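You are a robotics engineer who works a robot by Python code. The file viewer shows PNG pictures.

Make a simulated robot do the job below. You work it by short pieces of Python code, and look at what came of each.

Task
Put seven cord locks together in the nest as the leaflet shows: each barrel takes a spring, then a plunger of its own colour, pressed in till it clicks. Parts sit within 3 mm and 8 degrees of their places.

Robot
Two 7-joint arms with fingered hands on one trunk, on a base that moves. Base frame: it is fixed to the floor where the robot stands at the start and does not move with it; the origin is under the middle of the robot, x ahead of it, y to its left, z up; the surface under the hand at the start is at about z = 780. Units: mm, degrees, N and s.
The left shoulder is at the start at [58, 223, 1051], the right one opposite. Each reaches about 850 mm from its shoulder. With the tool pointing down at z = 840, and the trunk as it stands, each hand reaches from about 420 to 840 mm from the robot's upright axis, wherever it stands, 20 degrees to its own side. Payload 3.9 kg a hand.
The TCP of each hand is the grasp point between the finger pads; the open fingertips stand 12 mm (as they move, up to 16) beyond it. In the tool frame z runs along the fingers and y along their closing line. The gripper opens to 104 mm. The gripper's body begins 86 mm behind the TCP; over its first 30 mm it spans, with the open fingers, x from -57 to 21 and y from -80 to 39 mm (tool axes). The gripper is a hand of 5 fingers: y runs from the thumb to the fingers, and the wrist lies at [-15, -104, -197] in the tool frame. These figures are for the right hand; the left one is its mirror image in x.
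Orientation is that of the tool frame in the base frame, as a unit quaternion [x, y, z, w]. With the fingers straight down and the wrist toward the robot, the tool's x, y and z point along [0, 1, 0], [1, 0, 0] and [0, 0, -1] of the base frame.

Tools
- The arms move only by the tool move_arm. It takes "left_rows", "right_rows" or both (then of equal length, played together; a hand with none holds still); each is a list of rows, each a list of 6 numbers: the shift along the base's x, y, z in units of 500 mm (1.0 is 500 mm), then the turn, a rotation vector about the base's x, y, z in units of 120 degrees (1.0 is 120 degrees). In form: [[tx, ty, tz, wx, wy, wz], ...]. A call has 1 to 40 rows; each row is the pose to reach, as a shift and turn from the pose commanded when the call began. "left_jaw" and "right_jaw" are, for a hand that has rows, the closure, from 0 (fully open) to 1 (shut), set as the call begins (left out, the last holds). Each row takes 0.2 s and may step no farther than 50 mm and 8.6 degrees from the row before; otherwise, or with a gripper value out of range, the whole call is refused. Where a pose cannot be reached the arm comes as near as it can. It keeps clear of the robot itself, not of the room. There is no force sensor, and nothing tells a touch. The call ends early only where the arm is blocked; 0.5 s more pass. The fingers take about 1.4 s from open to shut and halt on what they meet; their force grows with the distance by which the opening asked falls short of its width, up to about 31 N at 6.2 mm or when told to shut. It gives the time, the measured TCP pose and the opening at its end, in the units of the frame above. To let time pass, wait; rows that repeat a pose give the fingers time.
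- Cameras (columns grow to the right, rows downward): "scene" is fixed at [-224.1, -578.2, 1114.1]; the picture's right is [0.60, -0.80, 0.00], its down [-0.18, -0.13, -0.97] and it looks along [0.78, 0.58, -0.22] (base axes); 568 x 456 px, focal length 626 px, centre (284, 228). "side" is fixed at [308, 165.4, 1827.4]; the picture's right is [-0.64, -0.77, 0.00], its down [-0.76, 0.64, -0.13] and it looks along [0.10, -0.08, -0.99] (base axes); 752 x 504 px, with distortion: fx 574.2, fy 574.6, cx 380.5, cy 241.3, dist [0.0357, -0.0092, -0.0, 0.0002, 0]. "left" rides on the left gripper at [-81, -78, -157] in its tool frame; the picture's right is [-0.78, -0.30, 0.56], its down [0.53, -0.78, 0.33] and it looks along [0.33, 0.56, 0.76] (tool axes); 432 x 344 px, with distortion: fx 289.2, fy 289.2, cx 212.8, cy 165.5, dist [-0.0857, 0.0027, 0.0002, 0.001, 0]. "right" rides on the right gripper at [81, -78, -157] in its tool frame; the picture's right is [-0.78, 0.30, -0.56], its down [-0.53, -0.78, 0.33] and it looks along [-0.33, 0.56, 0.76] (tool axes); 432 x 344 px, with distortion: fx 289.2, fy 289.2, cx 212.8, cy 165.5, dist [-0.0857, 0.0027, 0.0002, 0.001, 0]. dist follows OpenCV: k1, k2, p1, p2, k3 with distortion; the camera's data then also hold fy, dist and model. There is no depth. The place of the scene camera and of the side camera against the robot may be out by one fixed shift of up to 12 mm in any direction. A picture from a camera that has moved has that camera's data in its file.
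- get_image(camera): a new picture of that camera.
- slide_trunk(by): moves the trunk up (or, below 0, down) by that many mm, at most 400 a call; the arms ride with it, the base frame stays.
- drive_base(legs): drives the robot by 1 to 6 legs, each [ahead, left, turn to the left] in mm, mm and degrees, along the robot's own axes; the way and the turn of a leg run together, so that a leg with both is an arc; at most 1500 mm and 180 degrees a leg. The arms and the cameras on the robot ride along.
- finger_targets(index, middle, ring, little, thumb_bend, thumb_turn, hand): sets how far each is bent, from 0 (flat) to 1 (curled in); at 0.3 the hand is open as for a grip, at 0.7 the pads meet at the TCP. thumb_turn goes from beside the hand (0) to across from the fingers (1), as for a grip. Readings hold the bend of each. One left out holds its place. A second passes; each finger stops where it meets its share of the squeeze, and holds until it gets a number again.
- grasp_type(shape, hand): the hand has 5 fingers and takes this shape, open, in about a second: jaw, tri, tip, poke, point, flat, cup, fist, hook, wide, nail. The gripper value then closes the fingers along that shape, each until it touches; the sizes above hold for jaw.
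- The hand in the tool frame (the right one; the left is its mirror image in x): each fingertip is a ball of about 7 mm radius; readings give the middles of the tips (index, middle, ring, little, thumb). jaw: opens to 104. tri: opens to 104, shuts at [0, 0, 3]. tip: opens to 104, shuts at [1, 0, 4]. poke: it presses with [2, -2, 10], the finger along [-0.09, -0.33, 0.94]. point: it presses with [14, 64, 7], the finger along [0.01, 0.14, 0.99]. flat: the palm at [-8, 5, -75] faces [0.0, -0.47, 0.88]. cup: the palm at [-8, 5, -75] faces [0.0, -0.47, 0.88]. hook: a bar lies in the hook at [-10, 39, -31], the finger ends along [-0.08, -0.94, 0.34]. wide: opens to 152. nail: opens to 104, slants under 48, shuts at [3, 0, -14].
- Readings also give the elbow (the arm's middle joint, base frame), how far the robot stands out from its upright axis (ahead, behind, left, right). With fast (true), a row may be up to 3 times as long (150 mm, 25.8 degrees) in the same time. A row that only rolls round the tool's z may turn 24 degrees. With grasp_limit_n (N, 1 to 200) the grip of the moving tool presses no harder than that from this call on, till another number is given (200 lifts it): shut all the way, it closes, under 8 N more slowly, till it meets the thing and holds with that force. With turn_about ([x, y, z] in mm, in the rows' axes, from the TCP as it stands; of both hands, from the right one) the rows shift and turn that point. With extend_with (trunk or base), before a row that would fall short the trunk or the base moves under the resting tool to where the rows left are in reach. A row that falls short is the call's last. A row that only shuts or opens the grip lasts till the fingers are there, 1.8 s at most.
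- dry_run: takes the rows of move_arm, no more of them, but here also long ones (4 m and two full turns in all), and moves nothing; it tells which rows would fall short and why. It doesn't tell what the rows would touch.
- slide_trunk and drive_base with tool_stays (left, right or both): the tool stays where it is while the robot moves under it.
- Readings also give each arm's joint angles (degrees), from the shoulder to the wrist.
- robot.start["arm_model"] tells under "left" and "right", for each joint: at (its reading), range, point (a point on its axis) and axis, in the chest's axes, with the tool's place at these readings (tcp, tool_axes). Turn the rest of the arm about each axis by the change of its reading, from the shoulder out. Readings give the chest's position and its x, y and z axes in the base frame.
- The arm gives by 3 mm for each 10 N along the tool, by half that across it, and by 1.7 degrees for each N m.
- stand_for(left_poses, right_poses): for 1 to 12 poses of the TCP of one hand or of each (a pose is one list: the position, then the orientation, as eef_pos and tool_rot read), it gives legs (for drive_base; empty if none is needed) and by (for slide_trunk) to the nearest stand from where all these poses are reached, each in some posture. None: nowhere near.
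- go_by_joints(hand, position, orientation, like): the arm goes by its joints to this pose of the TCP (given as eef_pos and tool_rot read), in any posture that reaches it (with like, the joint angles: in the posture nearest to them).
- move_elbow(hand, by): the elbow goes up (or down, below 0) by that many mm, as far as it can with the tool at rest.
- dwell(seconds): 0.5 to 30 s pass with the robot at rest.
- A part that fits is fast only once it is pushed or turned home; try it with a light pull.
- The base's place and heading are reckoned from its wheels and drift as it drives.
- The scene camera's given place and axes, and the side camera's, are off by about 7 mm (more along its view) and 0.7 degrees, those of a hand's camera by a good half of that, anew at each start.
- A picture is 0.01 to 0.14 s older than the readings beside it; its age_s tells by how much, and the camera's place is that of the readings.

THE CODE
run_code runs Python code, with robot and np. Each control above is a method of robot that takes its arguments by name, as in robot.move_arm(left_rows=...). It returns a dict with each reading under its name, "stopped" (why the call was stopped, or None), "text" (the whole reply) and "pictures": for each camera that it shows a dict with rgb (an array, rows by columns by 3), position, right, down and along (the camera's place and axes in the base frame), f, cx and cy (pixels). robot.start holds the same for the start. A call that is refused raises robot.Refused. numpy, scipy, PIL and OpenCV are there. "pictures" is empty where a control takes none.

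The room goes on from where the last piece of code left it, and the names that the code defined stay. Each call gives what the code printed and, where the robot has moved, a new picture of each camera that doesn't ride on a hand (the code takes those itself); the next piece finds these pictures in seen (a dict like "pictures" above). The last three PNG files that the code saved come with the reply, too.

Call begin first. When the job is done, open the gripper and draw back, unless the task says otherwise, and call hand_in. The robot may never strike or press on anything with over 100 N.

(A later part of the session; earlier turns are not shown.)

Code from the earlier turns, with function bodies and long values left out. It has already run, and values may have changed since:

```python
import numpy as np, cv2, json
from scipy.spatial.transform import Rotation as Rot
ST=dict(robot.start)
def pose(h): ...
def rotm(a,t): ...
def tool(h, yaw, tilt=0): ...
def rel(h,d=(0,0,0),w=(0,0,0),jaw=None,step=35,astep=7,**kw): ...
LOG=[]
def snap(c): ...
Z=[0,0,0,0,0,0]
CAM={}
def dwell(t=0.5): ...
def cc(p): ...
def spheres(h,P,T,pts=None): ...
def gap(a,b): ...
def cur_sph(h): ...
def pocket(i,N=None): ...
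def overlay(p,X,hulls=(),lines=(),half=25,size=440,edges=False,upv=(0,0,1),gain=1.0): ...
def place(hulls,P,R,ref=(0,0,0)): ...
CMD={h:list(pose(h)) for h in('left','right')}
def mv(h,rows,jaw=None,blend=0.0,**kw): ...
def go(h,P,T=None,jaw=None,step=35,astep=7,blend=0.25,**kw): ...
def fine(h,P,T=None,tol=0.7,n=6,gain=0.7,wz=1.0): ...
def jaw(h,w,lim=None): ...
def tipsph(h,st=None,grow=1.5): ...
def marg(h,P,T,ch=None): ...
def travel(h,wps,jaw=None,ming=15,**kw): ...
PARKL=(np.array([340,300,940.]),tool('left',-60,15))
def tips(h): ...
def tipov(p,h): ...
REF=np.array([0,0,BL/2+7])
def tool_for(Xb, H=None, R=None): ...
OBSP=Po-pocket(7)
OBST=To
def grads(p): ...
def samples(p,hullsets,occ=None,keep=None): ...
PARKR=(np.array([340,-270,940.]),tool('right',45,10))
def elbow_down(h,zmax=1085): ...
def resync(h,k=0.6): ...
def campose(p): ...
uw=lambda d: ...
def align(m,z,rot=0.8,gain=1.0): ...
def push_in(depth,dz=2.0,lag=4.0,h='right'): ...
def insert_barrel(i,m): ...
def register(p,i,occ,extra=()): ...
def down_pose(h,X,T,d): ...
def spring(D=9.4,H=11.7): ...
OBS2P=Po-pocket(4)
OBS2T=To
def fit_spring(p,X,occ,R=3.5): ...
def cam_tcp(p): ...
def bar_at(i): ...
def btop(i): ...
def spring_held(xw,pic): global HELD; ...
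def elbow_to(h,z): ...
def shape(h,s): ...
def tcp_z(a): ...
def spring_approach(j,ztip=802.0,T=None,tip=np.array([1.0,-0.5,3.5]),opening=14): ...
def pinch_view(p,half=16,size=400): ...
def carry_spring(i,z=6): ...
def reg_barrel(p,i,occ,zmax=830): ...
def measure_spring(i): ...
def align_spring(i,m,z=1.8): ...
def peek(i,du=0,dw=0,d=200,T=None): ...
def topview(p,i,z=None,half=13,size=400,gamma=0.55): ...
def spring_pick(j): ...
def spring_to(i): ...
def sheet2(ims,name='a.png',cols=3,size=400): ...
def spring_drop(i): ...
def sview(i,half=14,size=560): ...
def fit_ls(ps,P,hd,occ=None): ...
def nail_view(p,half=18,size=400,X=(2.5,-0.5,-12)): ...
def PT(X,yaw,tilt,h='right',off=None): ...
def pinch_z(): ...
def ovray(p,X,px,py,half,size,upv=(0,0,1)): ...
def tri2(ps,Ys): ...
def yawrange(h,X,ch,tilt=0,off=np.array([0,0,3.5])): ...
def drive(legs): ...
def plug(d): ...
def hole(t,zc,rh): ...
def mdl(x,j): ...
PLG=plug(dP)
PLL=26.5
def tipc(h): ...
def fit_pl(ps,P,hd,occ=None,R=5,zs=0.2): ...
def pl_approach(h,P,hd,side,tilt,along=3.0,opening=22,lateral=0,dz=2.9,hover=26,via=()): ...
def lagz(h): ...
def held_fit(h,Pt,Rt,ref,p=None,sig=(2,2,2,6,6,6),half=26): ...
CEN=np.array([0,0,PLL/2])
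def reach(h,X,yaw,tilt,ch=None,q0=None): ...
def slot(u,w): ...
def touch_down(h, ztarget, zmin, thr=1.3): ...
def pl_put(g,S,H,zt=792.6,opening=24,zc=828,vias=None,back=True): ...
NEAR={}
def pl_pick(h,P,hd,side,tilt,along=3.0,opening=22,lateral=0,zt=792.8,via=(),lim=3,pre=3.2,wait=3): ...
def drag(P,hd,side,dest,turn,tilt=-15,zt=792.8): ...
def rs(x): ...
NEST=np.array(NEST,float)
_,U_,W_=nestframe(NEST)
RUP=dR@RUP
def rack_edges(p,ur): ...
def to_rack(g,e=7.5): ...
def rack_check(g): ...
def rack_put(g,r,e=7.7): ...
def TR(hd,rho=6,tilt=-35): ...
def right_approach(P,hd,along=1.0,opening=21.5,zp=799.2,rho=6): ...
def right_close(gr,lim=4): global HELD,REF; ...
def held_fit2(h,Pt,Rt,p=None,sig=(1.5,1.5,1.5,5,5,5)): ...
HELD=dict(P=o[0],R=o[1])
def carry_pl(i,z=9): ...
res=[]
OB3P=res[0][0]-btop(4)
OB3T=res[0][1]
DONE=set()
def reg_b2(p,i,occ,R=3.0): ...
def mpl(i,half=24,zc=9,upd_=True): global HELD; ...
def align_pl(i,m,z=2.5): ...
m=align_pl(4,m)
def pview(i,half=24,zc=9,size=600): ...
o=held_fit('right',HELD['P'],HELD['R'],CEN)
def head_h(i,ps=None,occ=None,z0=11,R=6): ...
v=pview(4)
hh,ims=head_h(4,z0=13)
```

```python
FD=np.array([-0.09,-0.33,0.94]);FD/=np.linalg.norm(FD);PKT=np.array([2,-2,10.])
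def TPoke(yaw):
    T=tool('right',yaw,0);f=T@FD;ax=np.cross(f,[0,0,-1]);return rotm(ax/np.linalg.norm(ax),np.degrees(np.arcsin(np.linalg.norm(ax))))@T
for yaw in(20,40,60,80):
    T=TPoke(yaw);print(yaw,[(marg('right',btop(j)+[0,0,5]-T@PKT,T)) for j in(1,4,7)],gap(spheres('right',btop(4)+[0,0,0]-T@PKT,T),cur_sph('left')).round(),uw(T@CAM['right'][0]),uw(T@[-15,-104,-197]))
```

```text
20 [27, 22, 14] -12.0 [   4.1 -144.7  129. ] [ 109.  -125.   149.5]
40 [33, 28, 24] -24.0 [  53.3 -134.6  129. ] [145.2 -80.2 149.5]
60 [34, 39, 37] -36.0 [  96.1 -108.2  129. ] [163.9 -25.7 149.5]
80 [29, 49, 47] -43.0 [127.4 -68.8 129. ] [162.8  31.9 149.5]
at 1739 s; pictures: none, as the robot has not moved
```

```python
TK=TPoke(35)
for name,P,T in(('obs2',pocket(4)+OBS2P,OBS2T),('ob3-80',btop(4)+OB3P-U_*80+W_*15+[0,0,8],OB3T),('res1',res[1][0]-U_*40+W_*12,res[1][1])):
    print(name,gap(spheres('right',btop(4)-TK@PKT,TK),spheres('left',P,T)).round(),[marg('left',P+pocket(j)-pocket(4),T) for j in(1,4,7)])
OB4P=res[1][0]-U_*40+W_*12-btop(4);OB4T=res[1][1]
print(travel('left',[(CMD['left'][0]+W_*25+[0,0,25],CMD['left'][1]),(btop(4)+OB4P,OB4T)],step=20),ST['left_elbow'])
P1=btop(4)+[0,0,60]-TK@PKT
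print(travel('right',[(CMD['right'][0]+[0,0,25],CMD['right'][1]),(P1+[0,0,10],tool('right',55,25)),(P1,TK)]),ST['right_elbow'])
shape('right','poke');print(ST['right_fingertips'],ST['right_bend'],ST['right_width'])
go('right',btop(4)+[0,0,21]-TK@PKT,TK,step=12);dwell()
a=cc(snap('right'));b=cc(snap('left'))
sheet2([overlay(p,btop(4)+[0,0,12],[bar_at(4)],tipov(p,'right') if p is a else (),half=34,size=700,gain=1.4) for p in(a,b)],'a.png',2,700)
```

```text
obs2 43.0 [46, 54, 45]
ob3-80 2.0 [6, 21, 27]
res1 23.0 [30, 45, 31]
{'hand': 49, 'leaf': 121, 'low': 52, 'marg': 32, 'ikerr': 0, 'cam': 931} [122.7, 345.0, 914.8]
{'hand': 27, 'leaf': 265, 'low': 143, 'marg': 22, 'ikerr': 0, 'cam': 312} [10.5, -413.9, 1016.3]
[[0.8, 5.9, 5.4], [-8.8, -3.1, -42.0], [-25.5, -7.9, -50.4], [-38.7, -9.0, -55.7], [10.0, 1.0, -39.2]] [0.67, 0.9, 0.92, 0.92, 1.0, 0.95] 0.0
at 1748 s; pictures: scene, side, a.png
```

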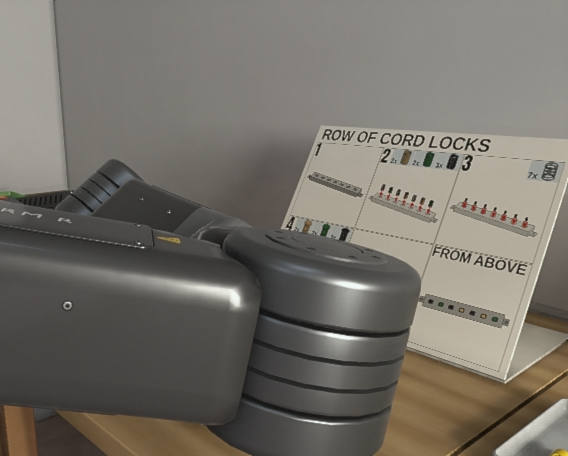

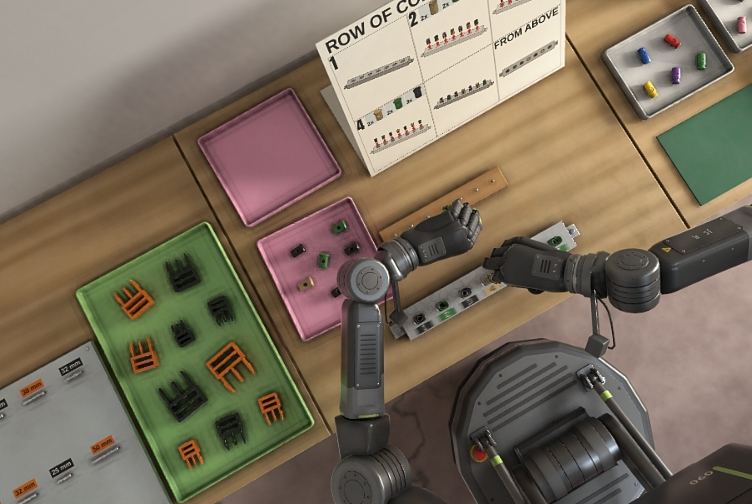

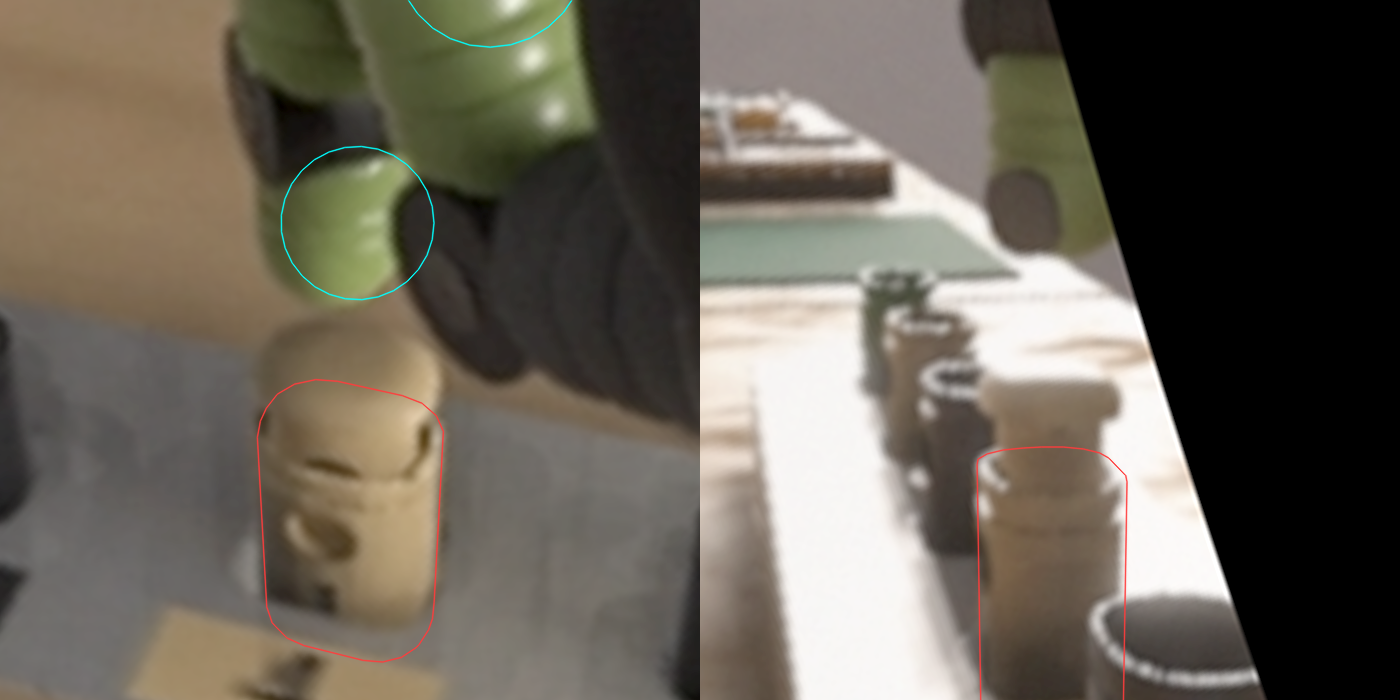

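```python
Xo=btop(4)+[0,0,12]
Bc=tri2([a,b],[ovray(a,Xo,338,232,34,700),ovray(b,Xo,356,185,34,700)]);Hc=tri2([a,b],[ovray(a,Xo,350,372,34,700),ovray(b,Xo,350,392,34,700)])
P_,T_=campose(a);print(uw(Bc-btop(4)),uw(Hc-btop(4)),'ball in tool',T_.T@(Bc-P_),ST['right_fingertips'][0],uw(tips('right')[0]-btop(4)))
dwell(1);print(ST['right_fingertips'][0],ST['right_bend'])
```

```text
[-0.9 -0.6 27.9] [-0.3  0.3  8.1] ball in tool [2.49 0.26 3.87] [2.3, 0.6, 3.1] [ 0.7 -0.2 28.9]
[2.3, 0.6, 3.1] [0.71, 0.93, 0.95, 0.96, 1.0, 1.0]
at 1749 s; pictures: scene, side
```

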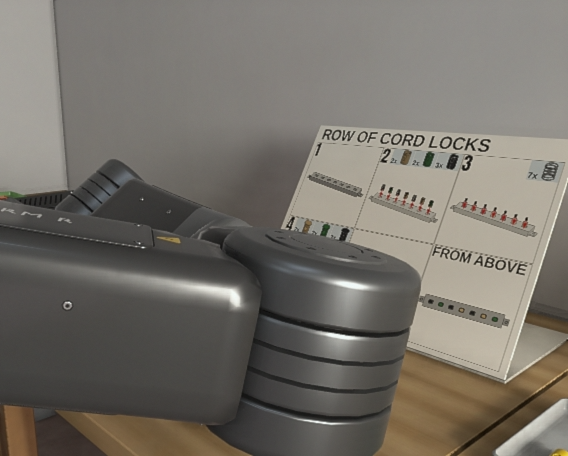

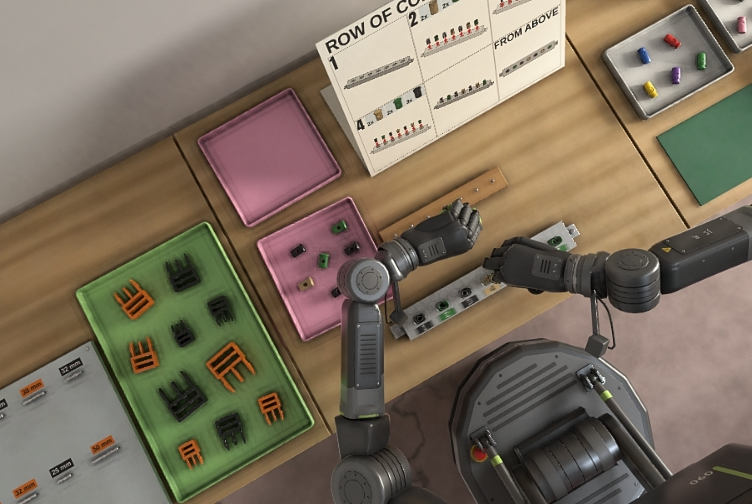

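```python
mv('right',[Z],grasp_limit_n=200)
rel('right',U_*0.6+W_*0.9);rel('right',[0,0,-9.0],step=3);dwell();b0=lagz('right');print('base',b0,ST['right_fingertips'][0])
vs=[];c0=CMD['right'][0][2]
def side_strip(i,half=17):
    p=cc(snap('left'));return p,overlay(p,btop(i)+[0,0,2],half=half,size=340,gain=1.3)
for k in range(8):
    p,im=side_strip(4);vs.append(im);l=lagz('right')-b0;print(round(c0-CMD['right'][0][2],1),'lag',round(l,1),ST['right_fingertips'][0],uw(pose('right')[0]-CMD['right'][0]))
    if l>9 or k==7:break
    rel('right',[0,0,-2],step=1);dwell()
sheet2(vs,'a.png',4,340)
```

```text
base 0.2 [2.3, 0.6, 3.1]
0.0 lag 0.0 [2.3, 0.6, 3.1] [0.6 0.8 0.2]
2.0 lag 0.1 [2.3, 0.6, 3.1] [0.2 1.2 0.4]
4.0 lag 1.1 [2.3, 0.6, 3.1] [-0.7  0.1  1.2]
6.0 lag 2.7 [2.1, -1.5, 2.8] [-1.7  0.6  3.4]
8.0 lag 4.7 [1.9, 2.8, 3.7] [-0.1  0.8  5.6]
10.0 lag 6.2 [2.2, 2.0, 2.8] [0.4 0.6 7.2]
12.0 lag 8.2 [2.4, 2.0, 3.0] [-1.5 -0.3  8.9]
!! far from command right [ 0.08  1.68 10.64]
14.0 lag 10.3 [2.1, 1.0, 3.1] [-1.6 -0.1 10.5]
at 1761 s; pictures: scene, side, a.png
```

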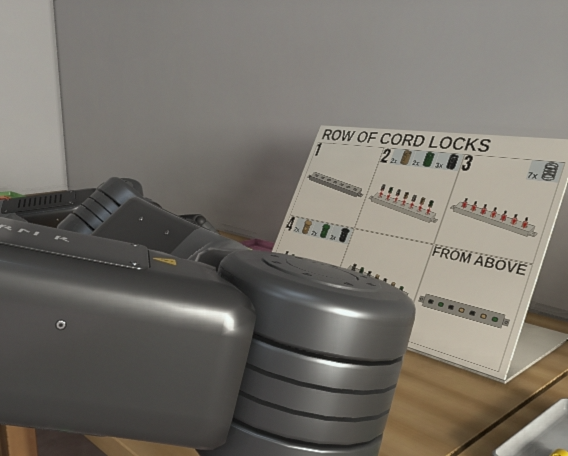

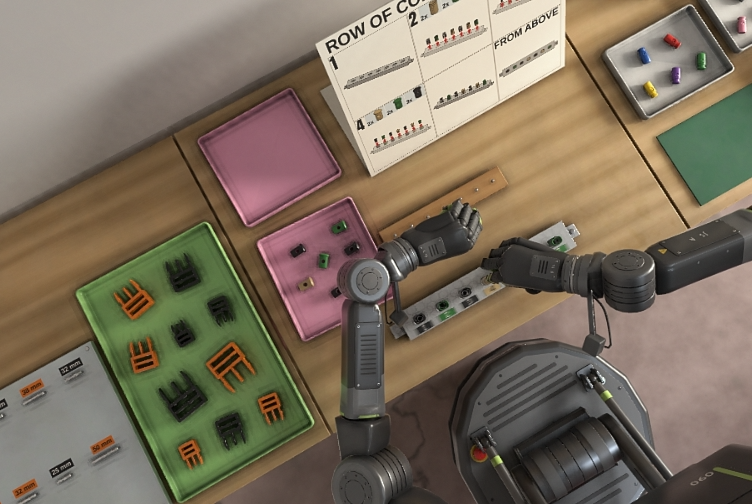

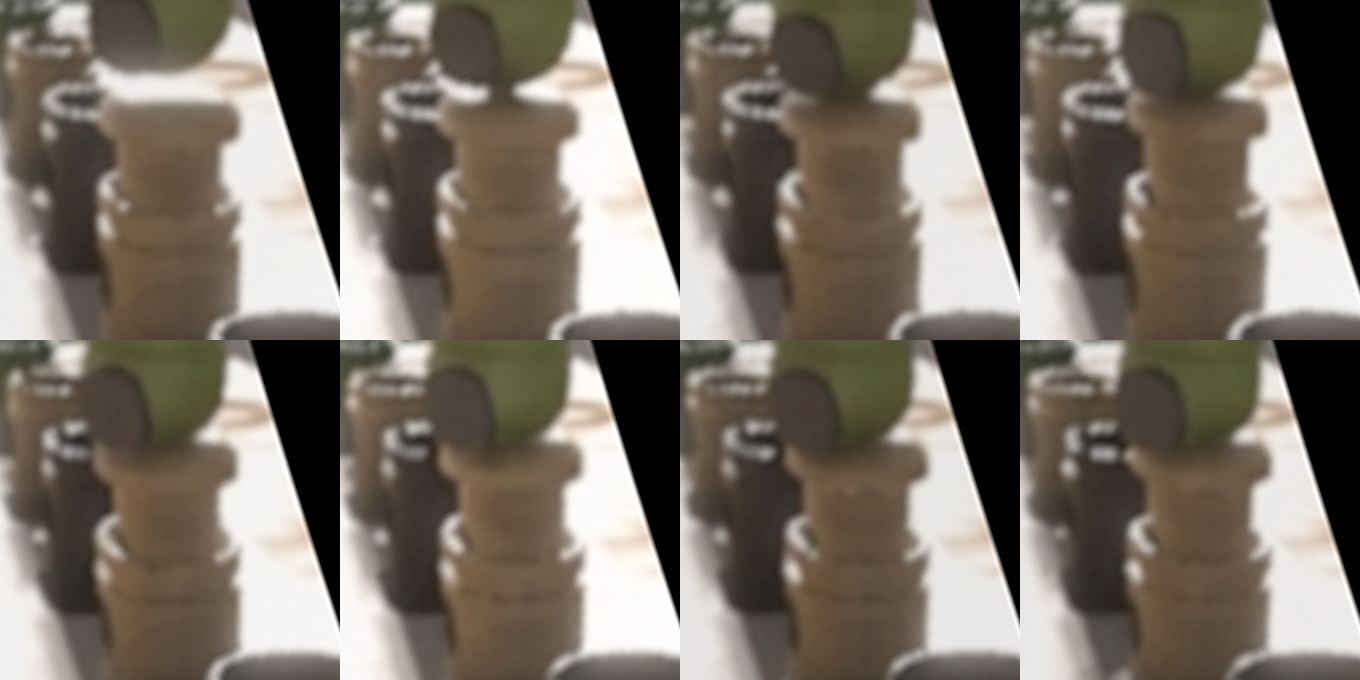

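```python
ids=[k for k,p in enumerate(LOG) if p['cam']=='left'][-8:]
rel('right',[0,0,22],step=3);dwell();pl=snap('left');ref=cc(LOG[ids[0]])
frames=[LOG[k] for k in ids]+[pl]
def rawview(p,ref,i,half=12,size=360):
    q=dict(ref);q['rgb']=p['rgb'];return overlay(q,btop(i)+[0,0,3],half=half,size=size,gain=1.3)
V=[rawview(p,ref,4) for p in frames]
def vshift(A,B,box):
    x0,x1,y0,y1=box;a=cv2.cvtColor(A,cv2.COLOR_RGB2GRAY).astype(np.float32)[y0:y1,x0:x1];b=cv2.cvtColor(B,cv2.COLOR_RGB2GRAY).astype(np.float32)[max(0,y0-25):y1+25,x0-8:x1+8]
    m_=cv2.matchTemplate(b,a,cv2.TM_CCOEFF_NORMED);_,s_,_,(x,y)=cv2.minMaxLoc(m_);return (y-min(25,y0),x-8,round(s_,2))
for v_ in V: print(vshift(V[0],v_,(245,310,105,175)),vshift(V[0],v_,(245,310,200,300)))
sheet2([V[0],V[2],V[4],V[7],V[8]],'a.png',5,360)
```

```text
(0, 0, 1.0) (0, 0, 1.0)
(-3, -2, 1.0) (0, -1, 0.99)
(0, -1, 1.0) (4, 0, 0.99)
(-6, 8, 0.99) (5, 8, 0.99)
(3, -6, 1.0) (12, -3, 1.0)
(0, 0, 1.0) (10, 2, 1.0)
(3, 8, 1.0) (14, 8, 1.0)
(3, 8, 0.99) (13, 8, 0.99)
(-7, 3, 1.0) (4, 3, 1.0)
at 1764 s; pictures: scene, side, a.png
```

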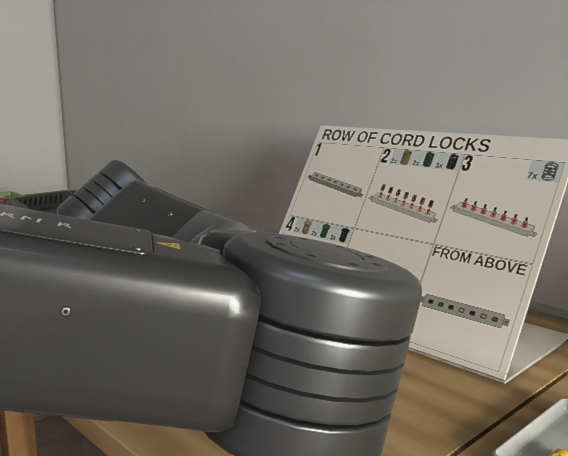

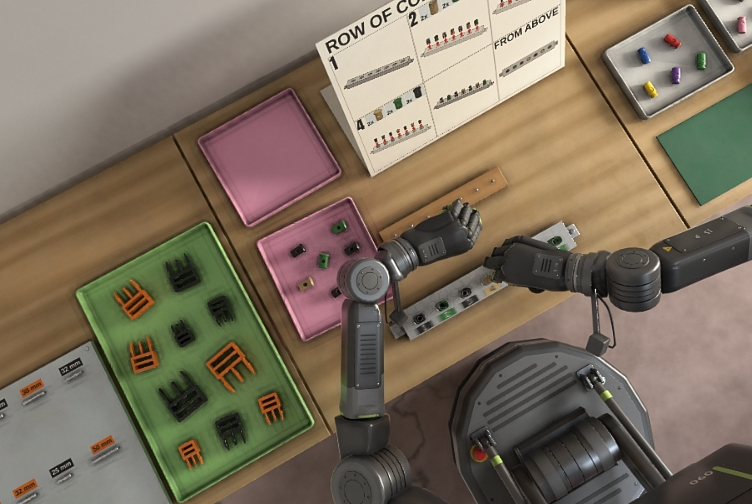

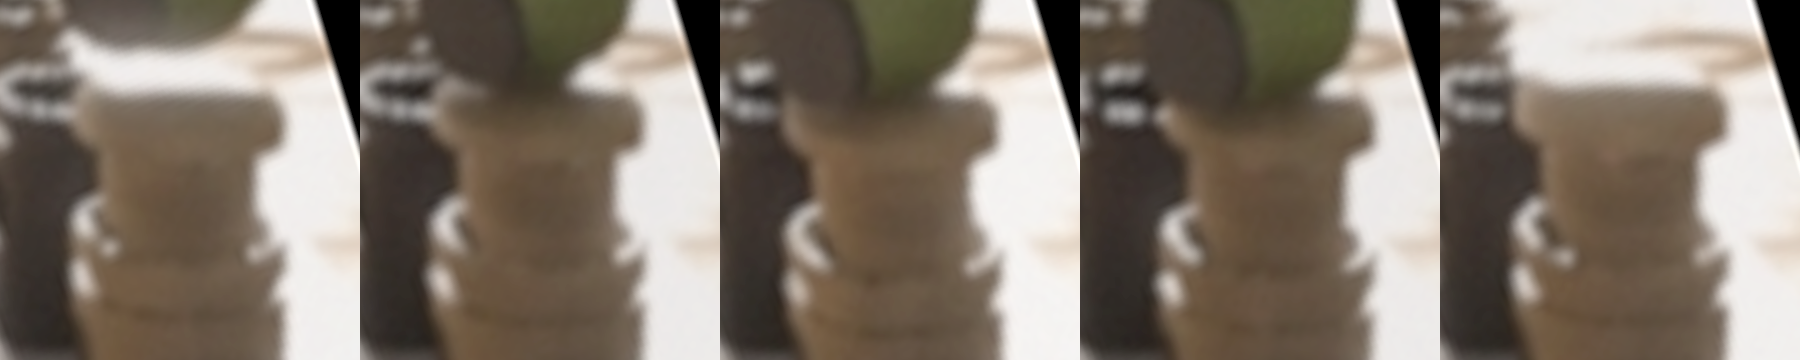

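```python
def rel_shift(A,B): 
    a_=vshift(A,B,(245,310,105,175));b_=vshift(A,B,(245,310,200,300));return a_,b_
TS2=tool('right',NEST[3],-10)
G=btop(4)+[0,0,8.0]-TS2@tipc('right')
print(travel('right',[(CMD['right'][0]+[0,0,25],CMD['right'][1]),(G+[0,0,45],TS2)]))
shape('right','tip');jaw('right',21,8);dwell(1)
print(travel('right',[(G+[0,0,14],TS2)],step=12));fine('right',G+[0,0,14],TS2,0.9,3);resync('right');rel('right',[0,0,G[2]-CMD['right'][0][2]-lagz('right')*0.6],step=3);dwell()
a=cc(snap('right'));b=cc(snap('left'));print(uw(tips('right')[0]-btop(4)),uw(tips('right')[1]-btop(4)))
sheet2([overlay(p,btop(4)+[0,0,6],half=26,size=600,gain=1.4) for p in(a,b)],'a.png',2,600)
```

```text
Traceback (most recent call last):
  File "code186", line 5, in <module>
    print(travel('right',[(CMD['right'][0]+[0,0,25],CMD['right'][1]),(G+[0,0,45],TS2)]))
          ~~~~~~^^^^^^^^^^^^^^^^^^^^^^^^^^^^^^^^^^^^^^^^^^^^^^^^^^^^^^^^^^^^^^^^^^^^^^^
  File "code24", line 20, in travel
    if c['hand']<ming or c['leaf']<20 or c['low']<28 or c['ikerr']>6: raise RuntimeError('path check '+str(c))
                                                                      ^^^^^^^^^^^^^^^^^^^^^^^^^^^^^^^^^^^^^^^^
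RuntimeError: path check {'hand': 10, 'leaf': 250, 'low': 143, 'marg': 23, 'ikerr': 0, 'cam': 309}
at 1764 s; pictures: none, as the robot has not moved
```

```python
print(travel('left',[(pocket(4)+OBS2P+W_*15,OBS2T)],step=20),ST['left_elbow'])
print(travel('right',[(CMD['right'][0]+[0,0,25],CMD['right'][1]),(G+[0,0,45],TS2)]))
shape('right','tip');jaw('right',21,8);dwell(1)
print(travel('right',[(G+[0,0,14],TS2)],step=12));fine('right',G+[0,0,14],TS2,0.9,3);resync('right');rel('right',[0,0,G[2]-CMD['right'][0][2]-lagz('right')*0.6],step=3);dwell()
a=cc(snap('right'));b=cc(snap('left'));print(uw(tips('right')[0]-btop(4)),uw(tips('right')[1]-btop(4)))
sheet2([overlay(p,btop(4)+[0,0,6],half=26,size=600,gain=1.4) for p in(a,b)],'a.png',2,600)
```

```text
{'hand': 31, 'leaf': 141, 'low': 64, 'marg': 39, 'ikerr': 0, 'cam': 999} [99.3, 390.1, 915.4]
{'hand': 31, 'leaf': 250, 'low': 144, 'marg': 23, 'ikerr': 0, 'cam': 308}
{'hand': 37, 'leaf': 239, 'low': 150, 'marg': 26, 'ikerr': 0, 'cam': 394}
[-0.1 15.4  8.9] [  0.8 -18.5   9.8]
at 1775 s; pictures: scene, side, a.png
```

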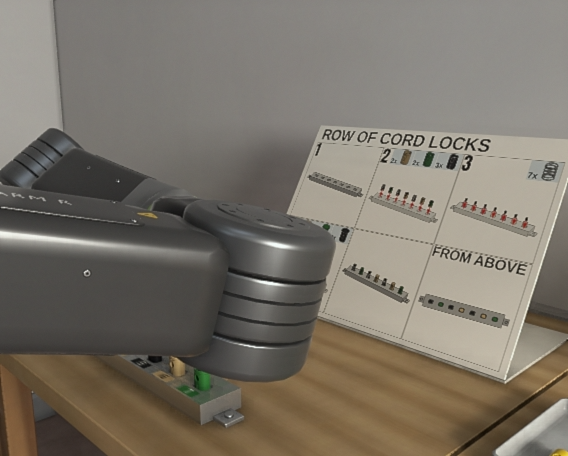

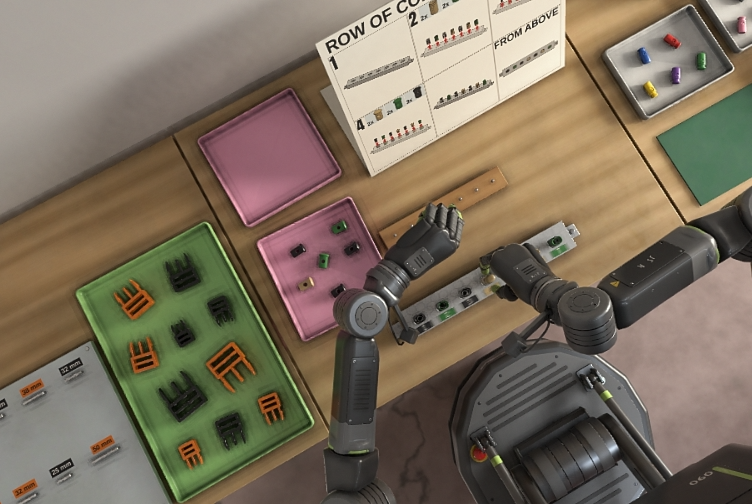

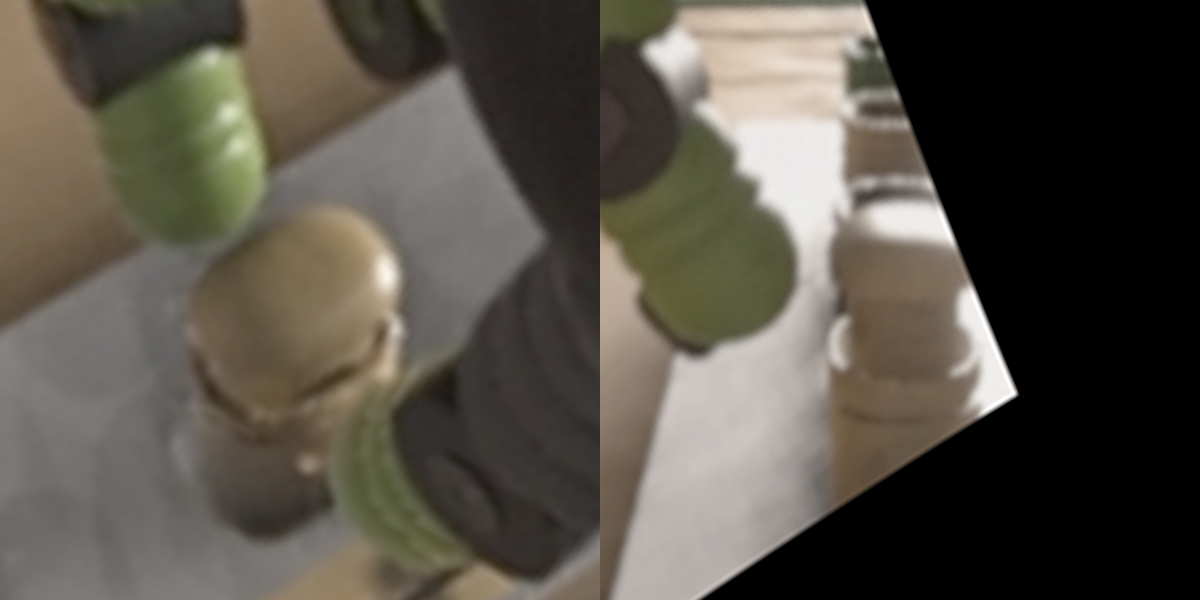

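```python
rel('right',W_*1.0+[0,0,-1.2]);dwell()
jaw('right',0,3);dwell(2);f0=snap('left');r0=snap('right');l0=lagz('right');print(ST['right_fingertips'][0],ST['right_fingertips'][4],l0)
rel('right',[0,0,3],step=1);dwell();f1=snap('left');r1=snap('right');print(ST['right_fingertips'][0],ST['right_fingertips'][4],lagz('right'))
ref=cc(f0)
sheet2([rawview(p,ref,4,half=18,size=500) for p in(f0,f1)]+[overlay(cc(p),btop(4)+[0,0,-4],half=24,size=500,gain=1.4) for p in(r0,r1)],'a.png',4,450)
```

```text
[1.0, 12.8, 3.8] [-0.1, -13.5, 3.4] 0.9
[1.0, 12.8, 3.8] [-0.1, -13.5, 3.4] 0.7
at 1781 s; pictures: scene, side, a.png
```

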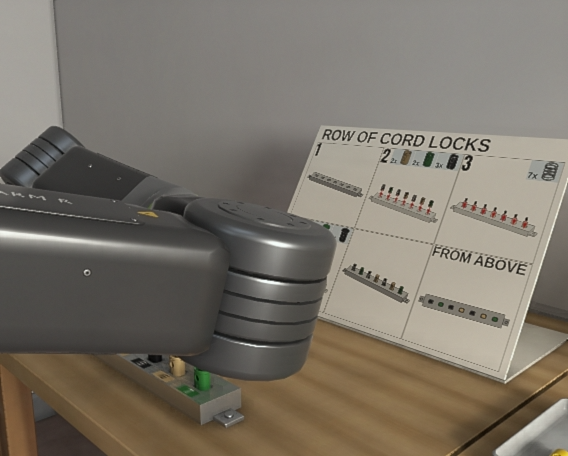

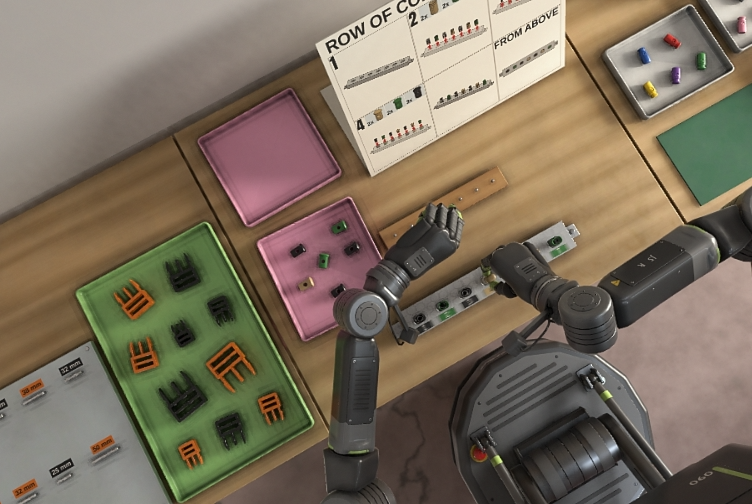

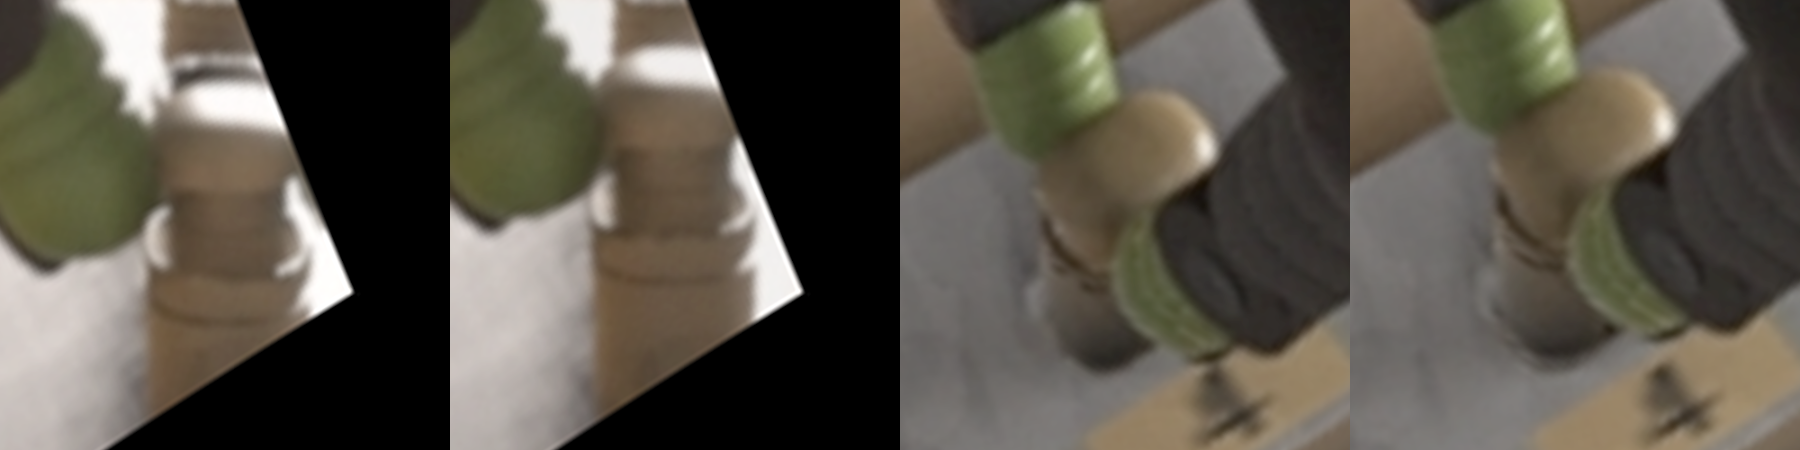

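```python
rel('right',[0,0,-3.6],step=1);dwell()
jaw('right',21,8);dwell(1);f2=snap('left');rel('right',[0,0,30],step=5);dwell();f3=snap('left')
sheet2([rawview(p,ref,4,half=18,size=500) for p in(f0,f2,f3)],'a.png',3,450)
print(travel('left',[(CMD['left'][0]+[0,110,55],CMD['left'][1]),PARKL]))
print(travel('right',[(CMD['right'][0]+[20,-10,45],CMD['right'][1]),PARKR]));elbow_down('right')
```

```text
{'hand': 52, 'leaf': 152, 'low': 85, 'marg': 38, 'ikerr': 0, 'cam': 999}
{'hand': 204, 'leaf': 152, 'low': 171, 'marg': 25, 'ikerr': 0, 'cam': 248}
at 1795 s; pictures: scene, side, a.png
```

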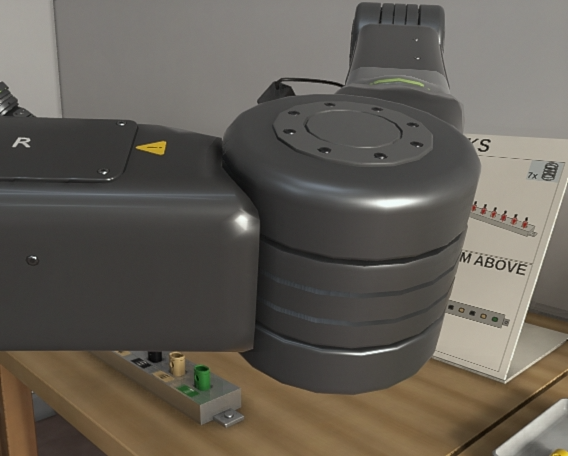

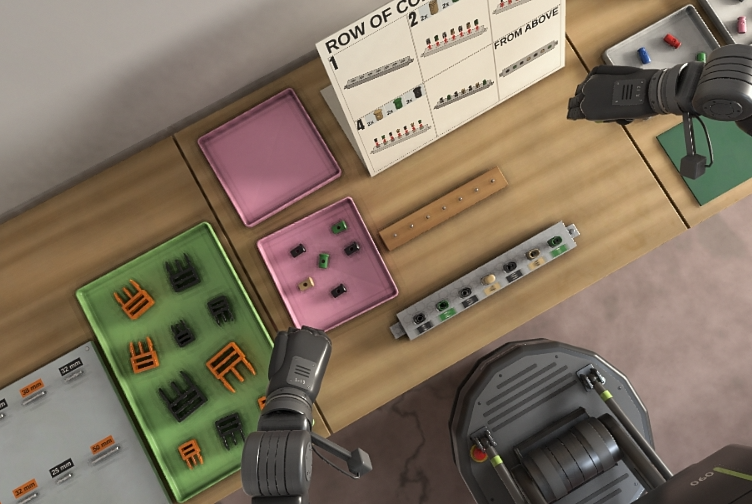

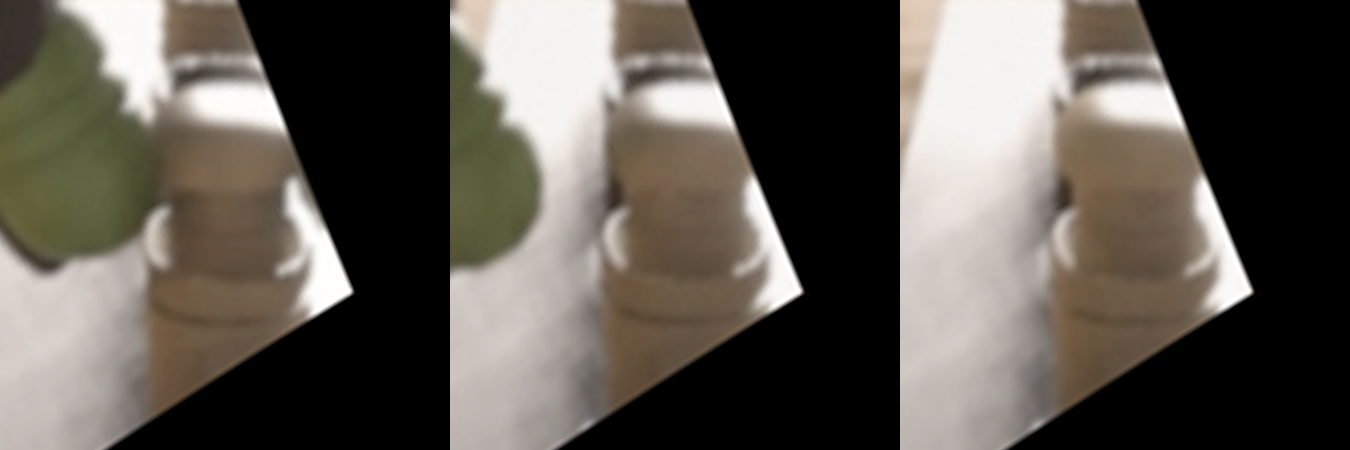

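```python
def right_close(gr,lim=4):
    global HELD,REF
    h='right';jaw(h,0,lim);dwell(2);Pt=gr['Pt'].copy();Rt=gr['Rt'];ft=ST[h+'_fingertips'];Pt[1]=0.5*(Pt[1]+0.5*(ft[0][1]+ft[4][1]))
    rel(h,[0,0,9],step=1.5);dwell(0.5);o=held_fit2(h,Pt,Rt);out=[o[4]];print('held',o[0],Rot.from_matrix(Rt.T@o[1]).as_rotvec(degrees=True),o[3]['n'],o[3]['med'])
    dwell(4);o2=held_fit(h,o[0],o[1],CEN,sig=(1,1,1,3,3,3));ft=ST[h+'_fingertips'];sep=ft[0][1]-ft[4][1];print('creep',o2[0]-o[0],o2[2],o2[3]['n'],'sep',round(sep,1),'pinch at',o[1].T@(tipc(h)-o[0])+CEN);out.append(o2[4])
    if sep<23.5 or o[3]['n']<18: sheet2(out,'a.png',2);raise RuntimeError('hold doubtful')
    REF=CEN.copy();HELD=dict(P=o2[0],R=o2[1]);return out
def stage(k,tilt=-25,via=()):
    g,ims=pl_pick('left',NEAR[k][0],NEAR[k][1],90,tilt,zt=792.5,via=via)
    r=to_rack(g);Pl,hdl,im2=rack_put(g,r);del NEAR[k]
    return Pl,hdl,ims+im2
Pl,hdl,ims=stage('gB')
gr,im2=right_approach(Pl,hdl)
if abs(gr['e'][0])<2.2 and abs(gr['e'][2]-1)<2 and gr['e'][1]<2.5: im3=right_close(gr)
else: im3=[];print('NOT CLOSED')
sheet2(ims+im2[-1:]+im3,'a.png',3)
```

```text
seen [475.46 131.61 788.43] -101.5 59 0.24
off [  0.53   0.67 -16.79] -103.0 42 0.12
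off [-0.29  0.71 -0.52] [ 0.69 -0.19  0.59] -100.8 54 0.15 lag [ 0.5 -0.8 -0.3] [793.15 794.34]
base -0.8 lag 3.4 tips [792.58 794.72] [0.5, 17.7, 4.3] [-2.1, -19.1, 3.2]
pinch in part frame [ 1.36  3.99 16.87]
closed: lag 3.4 tips [793.22 793.33] [-0.8, 12.2, 4.1] [-1.0, -13.8, 4.1]
held [-0.19  0.81 -0.04] [-1.29 -1.43 -2.45] 40 0.12 tips apart 26.6 7.3
creep [0.07 0.11 0.16] [-0.48  0.5  -0.16] 26.6
{'hand': 187, 'leaf': 65, 'low': 111, 'marg': 55, 'ikerr': 0, 'cam': 999}
in hand [0.26 0.29 0.73] 41 sep 26.6 edge 19.6 8.7 u -3.0 to edge 5.7 z 14.9 hd -98.2
in hand [0.21 0.21 0.57] 38 sep 26.6 edge 18.3 8.1 u -0.8 to edge 8.8 z 6.5 hd -98.0
in hand [0.25 0.31 0.72] 39 sep 26.6 edge 18.4 9.3 u -1.1 to edge 8.5 z 6.2 hd -97.6
down -0.1 [(801.9, 0.1), (801.0, 0.8), (800.1, 1.7)]
in hand [0.27 0.92 0.05] 27 sep 24.7 edge 20.0 7.6 u -0.6 to edge 7.3 z 5.7 hd -98.6
lies u -0.5 to edge 6.1 hd -101.4 70 0.32
seen [-2.6 -0.1 -0. ] -99.9 65 0.19 to edge 6.6
off [ -0.8  -1.5 -13.9] -100.7 47 0.16
off [-2.1  0.8 -2.1] -99.7 64 0.14
off [-0.  -0.3 -0.9] -100.7 72 0.13
down -0.4 [(800.2, 0.8), (799.2, 0.0), (798.4, 1.8)]
pinch in part frame [ 0.59  2.2  15.24] tips [797.84 801.95] lag 1.3
held [ 0.41 -1.1   6.46] [-0.24  3.16  3.45] 39 0.16
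creep [-0.02  0.16  0.11] [-1.18 -0.04 -1.1 ] 38 sep 24.8 pinch at [ 0.94  2.52 14.75]
at 1858 s; pictures: scene, side, a.png
```

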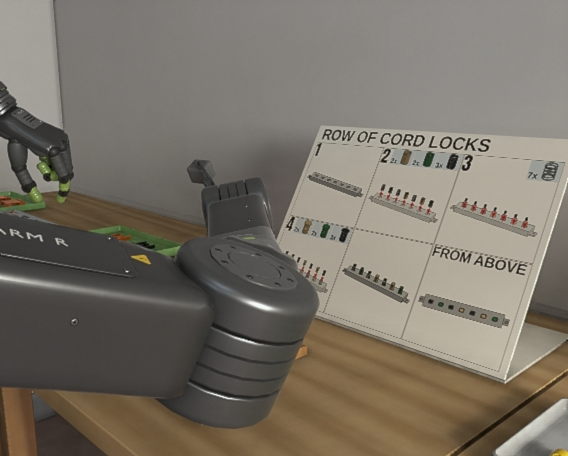

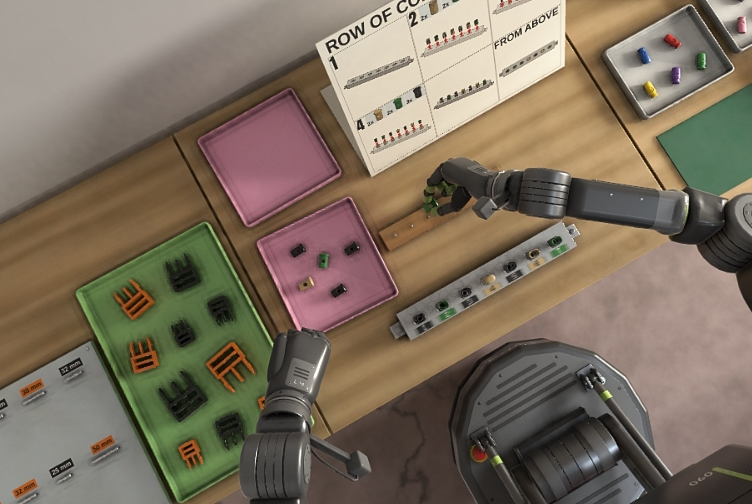

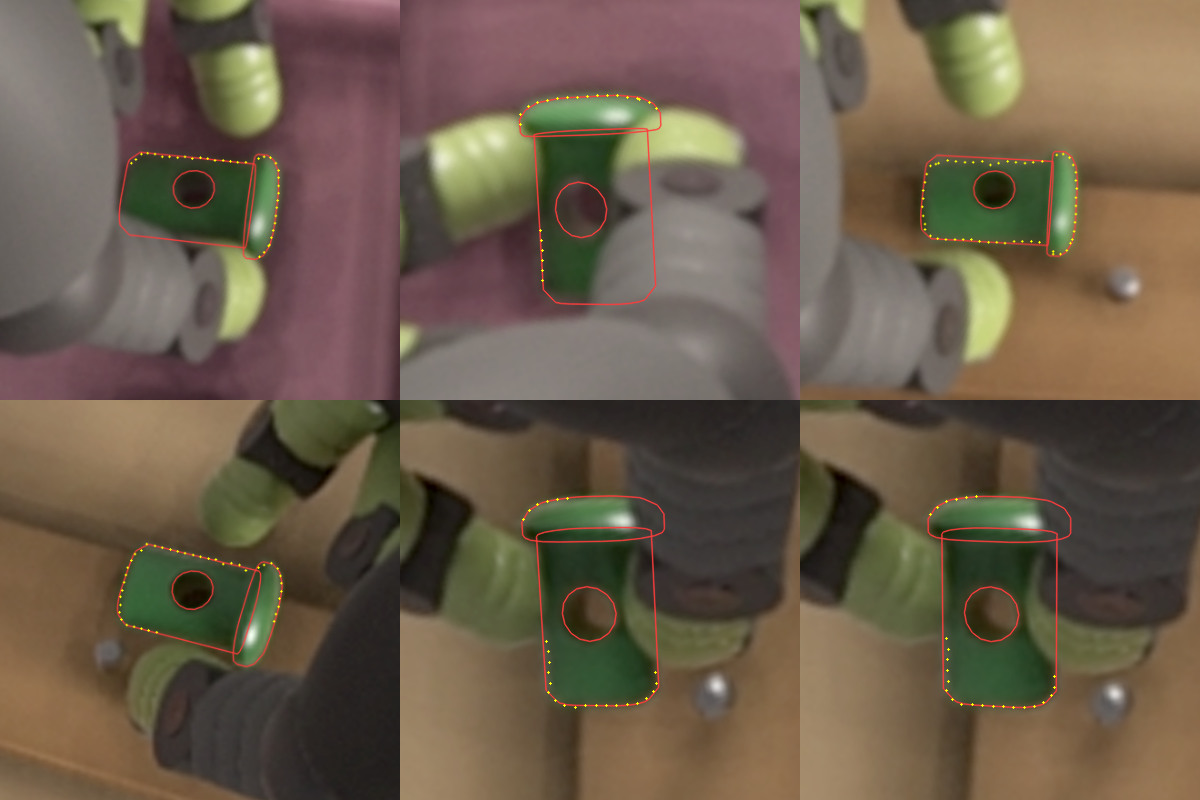

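```python
def carry_pl(i,z=9):
    Pi,Ti=tool_for(btop(i)+[0,0,z]);P_,T_=CMD['right'];up_=P_.copy();up_[2]=838
    a=Pi+W_*75;a[2]=850;b=Pi+W_*35;b[2]=Pi[2]+14;m1=(up_+a)/2;m1[2]=846
    wps=[(up_,T_),(m1,tool('right',15,-12)),(a,tool('right',45,15)),(b,tool('right',65,38)),(Pi+[0,0,12],Ti),(Pi,Ti)]
    print(travel('right',wps,step=20,astep=6),ST['right_elbow']);ft=ST['right_fingertips'];sep=ft[0][1]-ft[4][1];print('sep',round(sep,1))
    if sep<22: raise RuntimeError('lost')
    observe(i)
def observe(i):
    Po=btop(i)+OB3P;P1=pocket(i)+OBSP+W_*30-U_*60+[0,0,65]
    print(travel('left',[(P1,OBST),(Po+W_*30+[0,0,40],OB3T)],step=30),ST['left_elbow'])
    print(travel('left',[(Po,OB3T)],step=15),ST['left_elbow']);dwell()
def unobserve(i):
    Po=btop(i)+OB3P;P1=pocket(i)+OBSP+W_*30-U_*60+[0,0,65]
    travel('left',[(Po+W_*30+[0,0,40],OB3T),(P1,OBST),PARKL],step=30)
carry_pl(7);m=mpl(7);im0=m['ims']
if np.hypot(m['d']@U_,m['d']@W_)<4 and abs(m['d'][2]-9)<3.5: m=align_pl(7,m)
sheet2(im0+m['ims'],'a.png',2,560)
```

```text
{'hand': 253, 'leaf': 84, 'low': 115, 'marg': 8, 'ikerr': 0, 'cam': 217} [-80.1, -476.4, 996.3]
sep 24.8
{'hand': 59, 'leaf': 113, 'low': 67, 'marg': 17, 'ikerr': 0, 'cam': 820} [149.1, 146.8, 964.4]
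{'hand': 27, 'leaf': 117, 'low': 42, 'marg': 21, 'ikerr': 0, 'cam': 840} [138.9, 179.5, 925.6]
right [-0.21  0.35] 80 0.18 | left [-0.05  0.06] 82 0.28 | 
 bottom u 2.0 w 0.3 z 10.1; turn needed about u -1.7 w -3.2 z 0.4; dz 0.3 70 0.16 hand [-0.33 -0.29  0.63]
right [ 0.64 -0.1 ] 65 0.27 | left [-0.02  0.08] 48 0.22 | 
 bottom u -1.1 w -0.9 z 1.7; turn needed about u 3.5 w 3.3 z 0.6; dz 0.3 56 0.17 hand [ 0.06 -0.36  0.59]
right [-0.08 -0.43] 71 0.31 | left [0.01 0.19] 58 0.24 | 
 bottom u -0.8 w -0.1 z 3.2; turn needed about u 0.9 w 1.3 z 0.8; dz 0.0 79 0.21 hand [-0.32 -0.11  0.72]
right [0.35 0.57] 69 0.25 | left [-0.03  0.23] 55 0.22 | 
 bottom u 0.2 w 0.8 z 1.7; turn needed about u 0.4 w 0.0 z 0.5; dz 0.3 57 0.18 hand [ 0.18 -0.39  0.5 ]
right [-0.11  1.  ] 71 0.25 | left [-0.02  0.14] 62 0.25 | 
 bottom u -0.8 w -0.4 z 2.5; turn needed about u 0.5 w -0.3 z 0.6; dz 0.3 76 0.21 hand [-0.18 -0.22  0.74]
at 1876 s; pictures: scene, side, a.png
```

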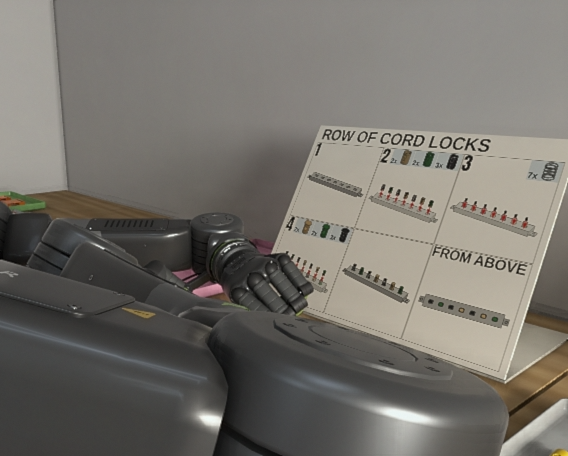

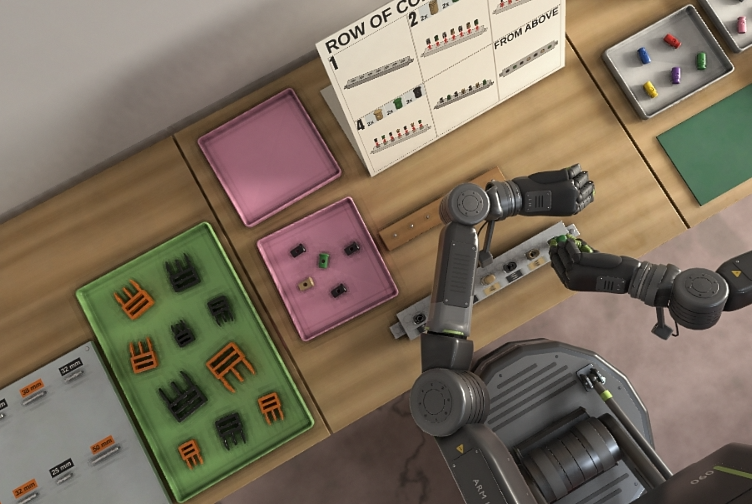

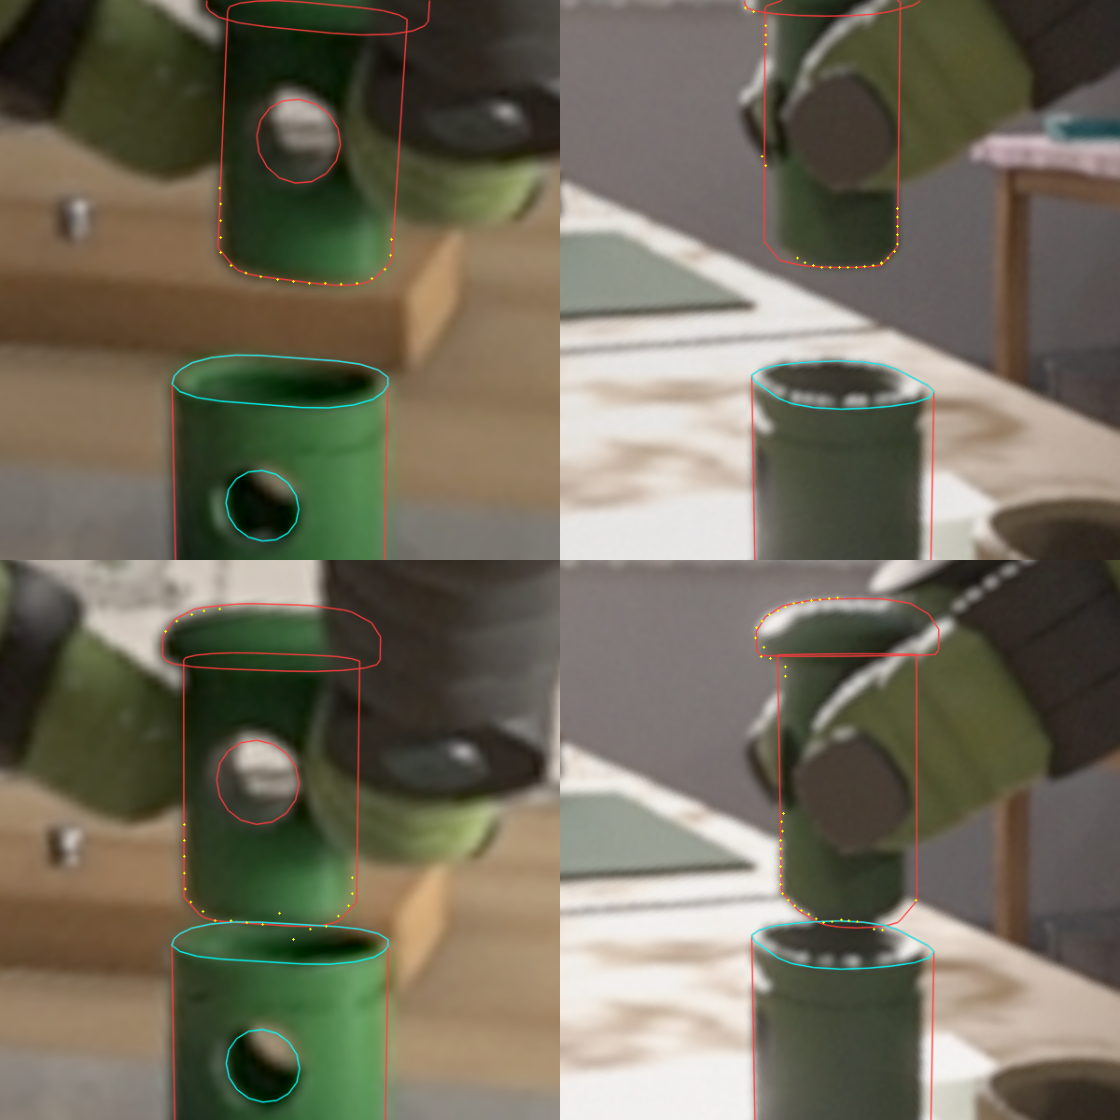

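```python
def insert_pl(i,du,dw,z):
    rel('right',-U_*du*0.8-W_*dw*0.8);rel('right',[0,0,-(z+3.3)],step=1.3);dwell();v=pview(i);l=lagz('right');print('lag',l,end=' ')
    if l>2.2: return v
    rel('right',[0,0,-3.7],step=1.2);dwell();v+=pview(i);ft=ST['right_fingertips'];print('lag',lagz('right'),'sep',ft[0][1]-ft[4][1]);return v
v=insert_pl(7,-0.9,-0.1,2.5);sheet2(v,'a.png',4,400)
```

```text
lag 0.7 lag -0.2 sep 24.8
at 1880 s; pictures: scene, side, a.png
```

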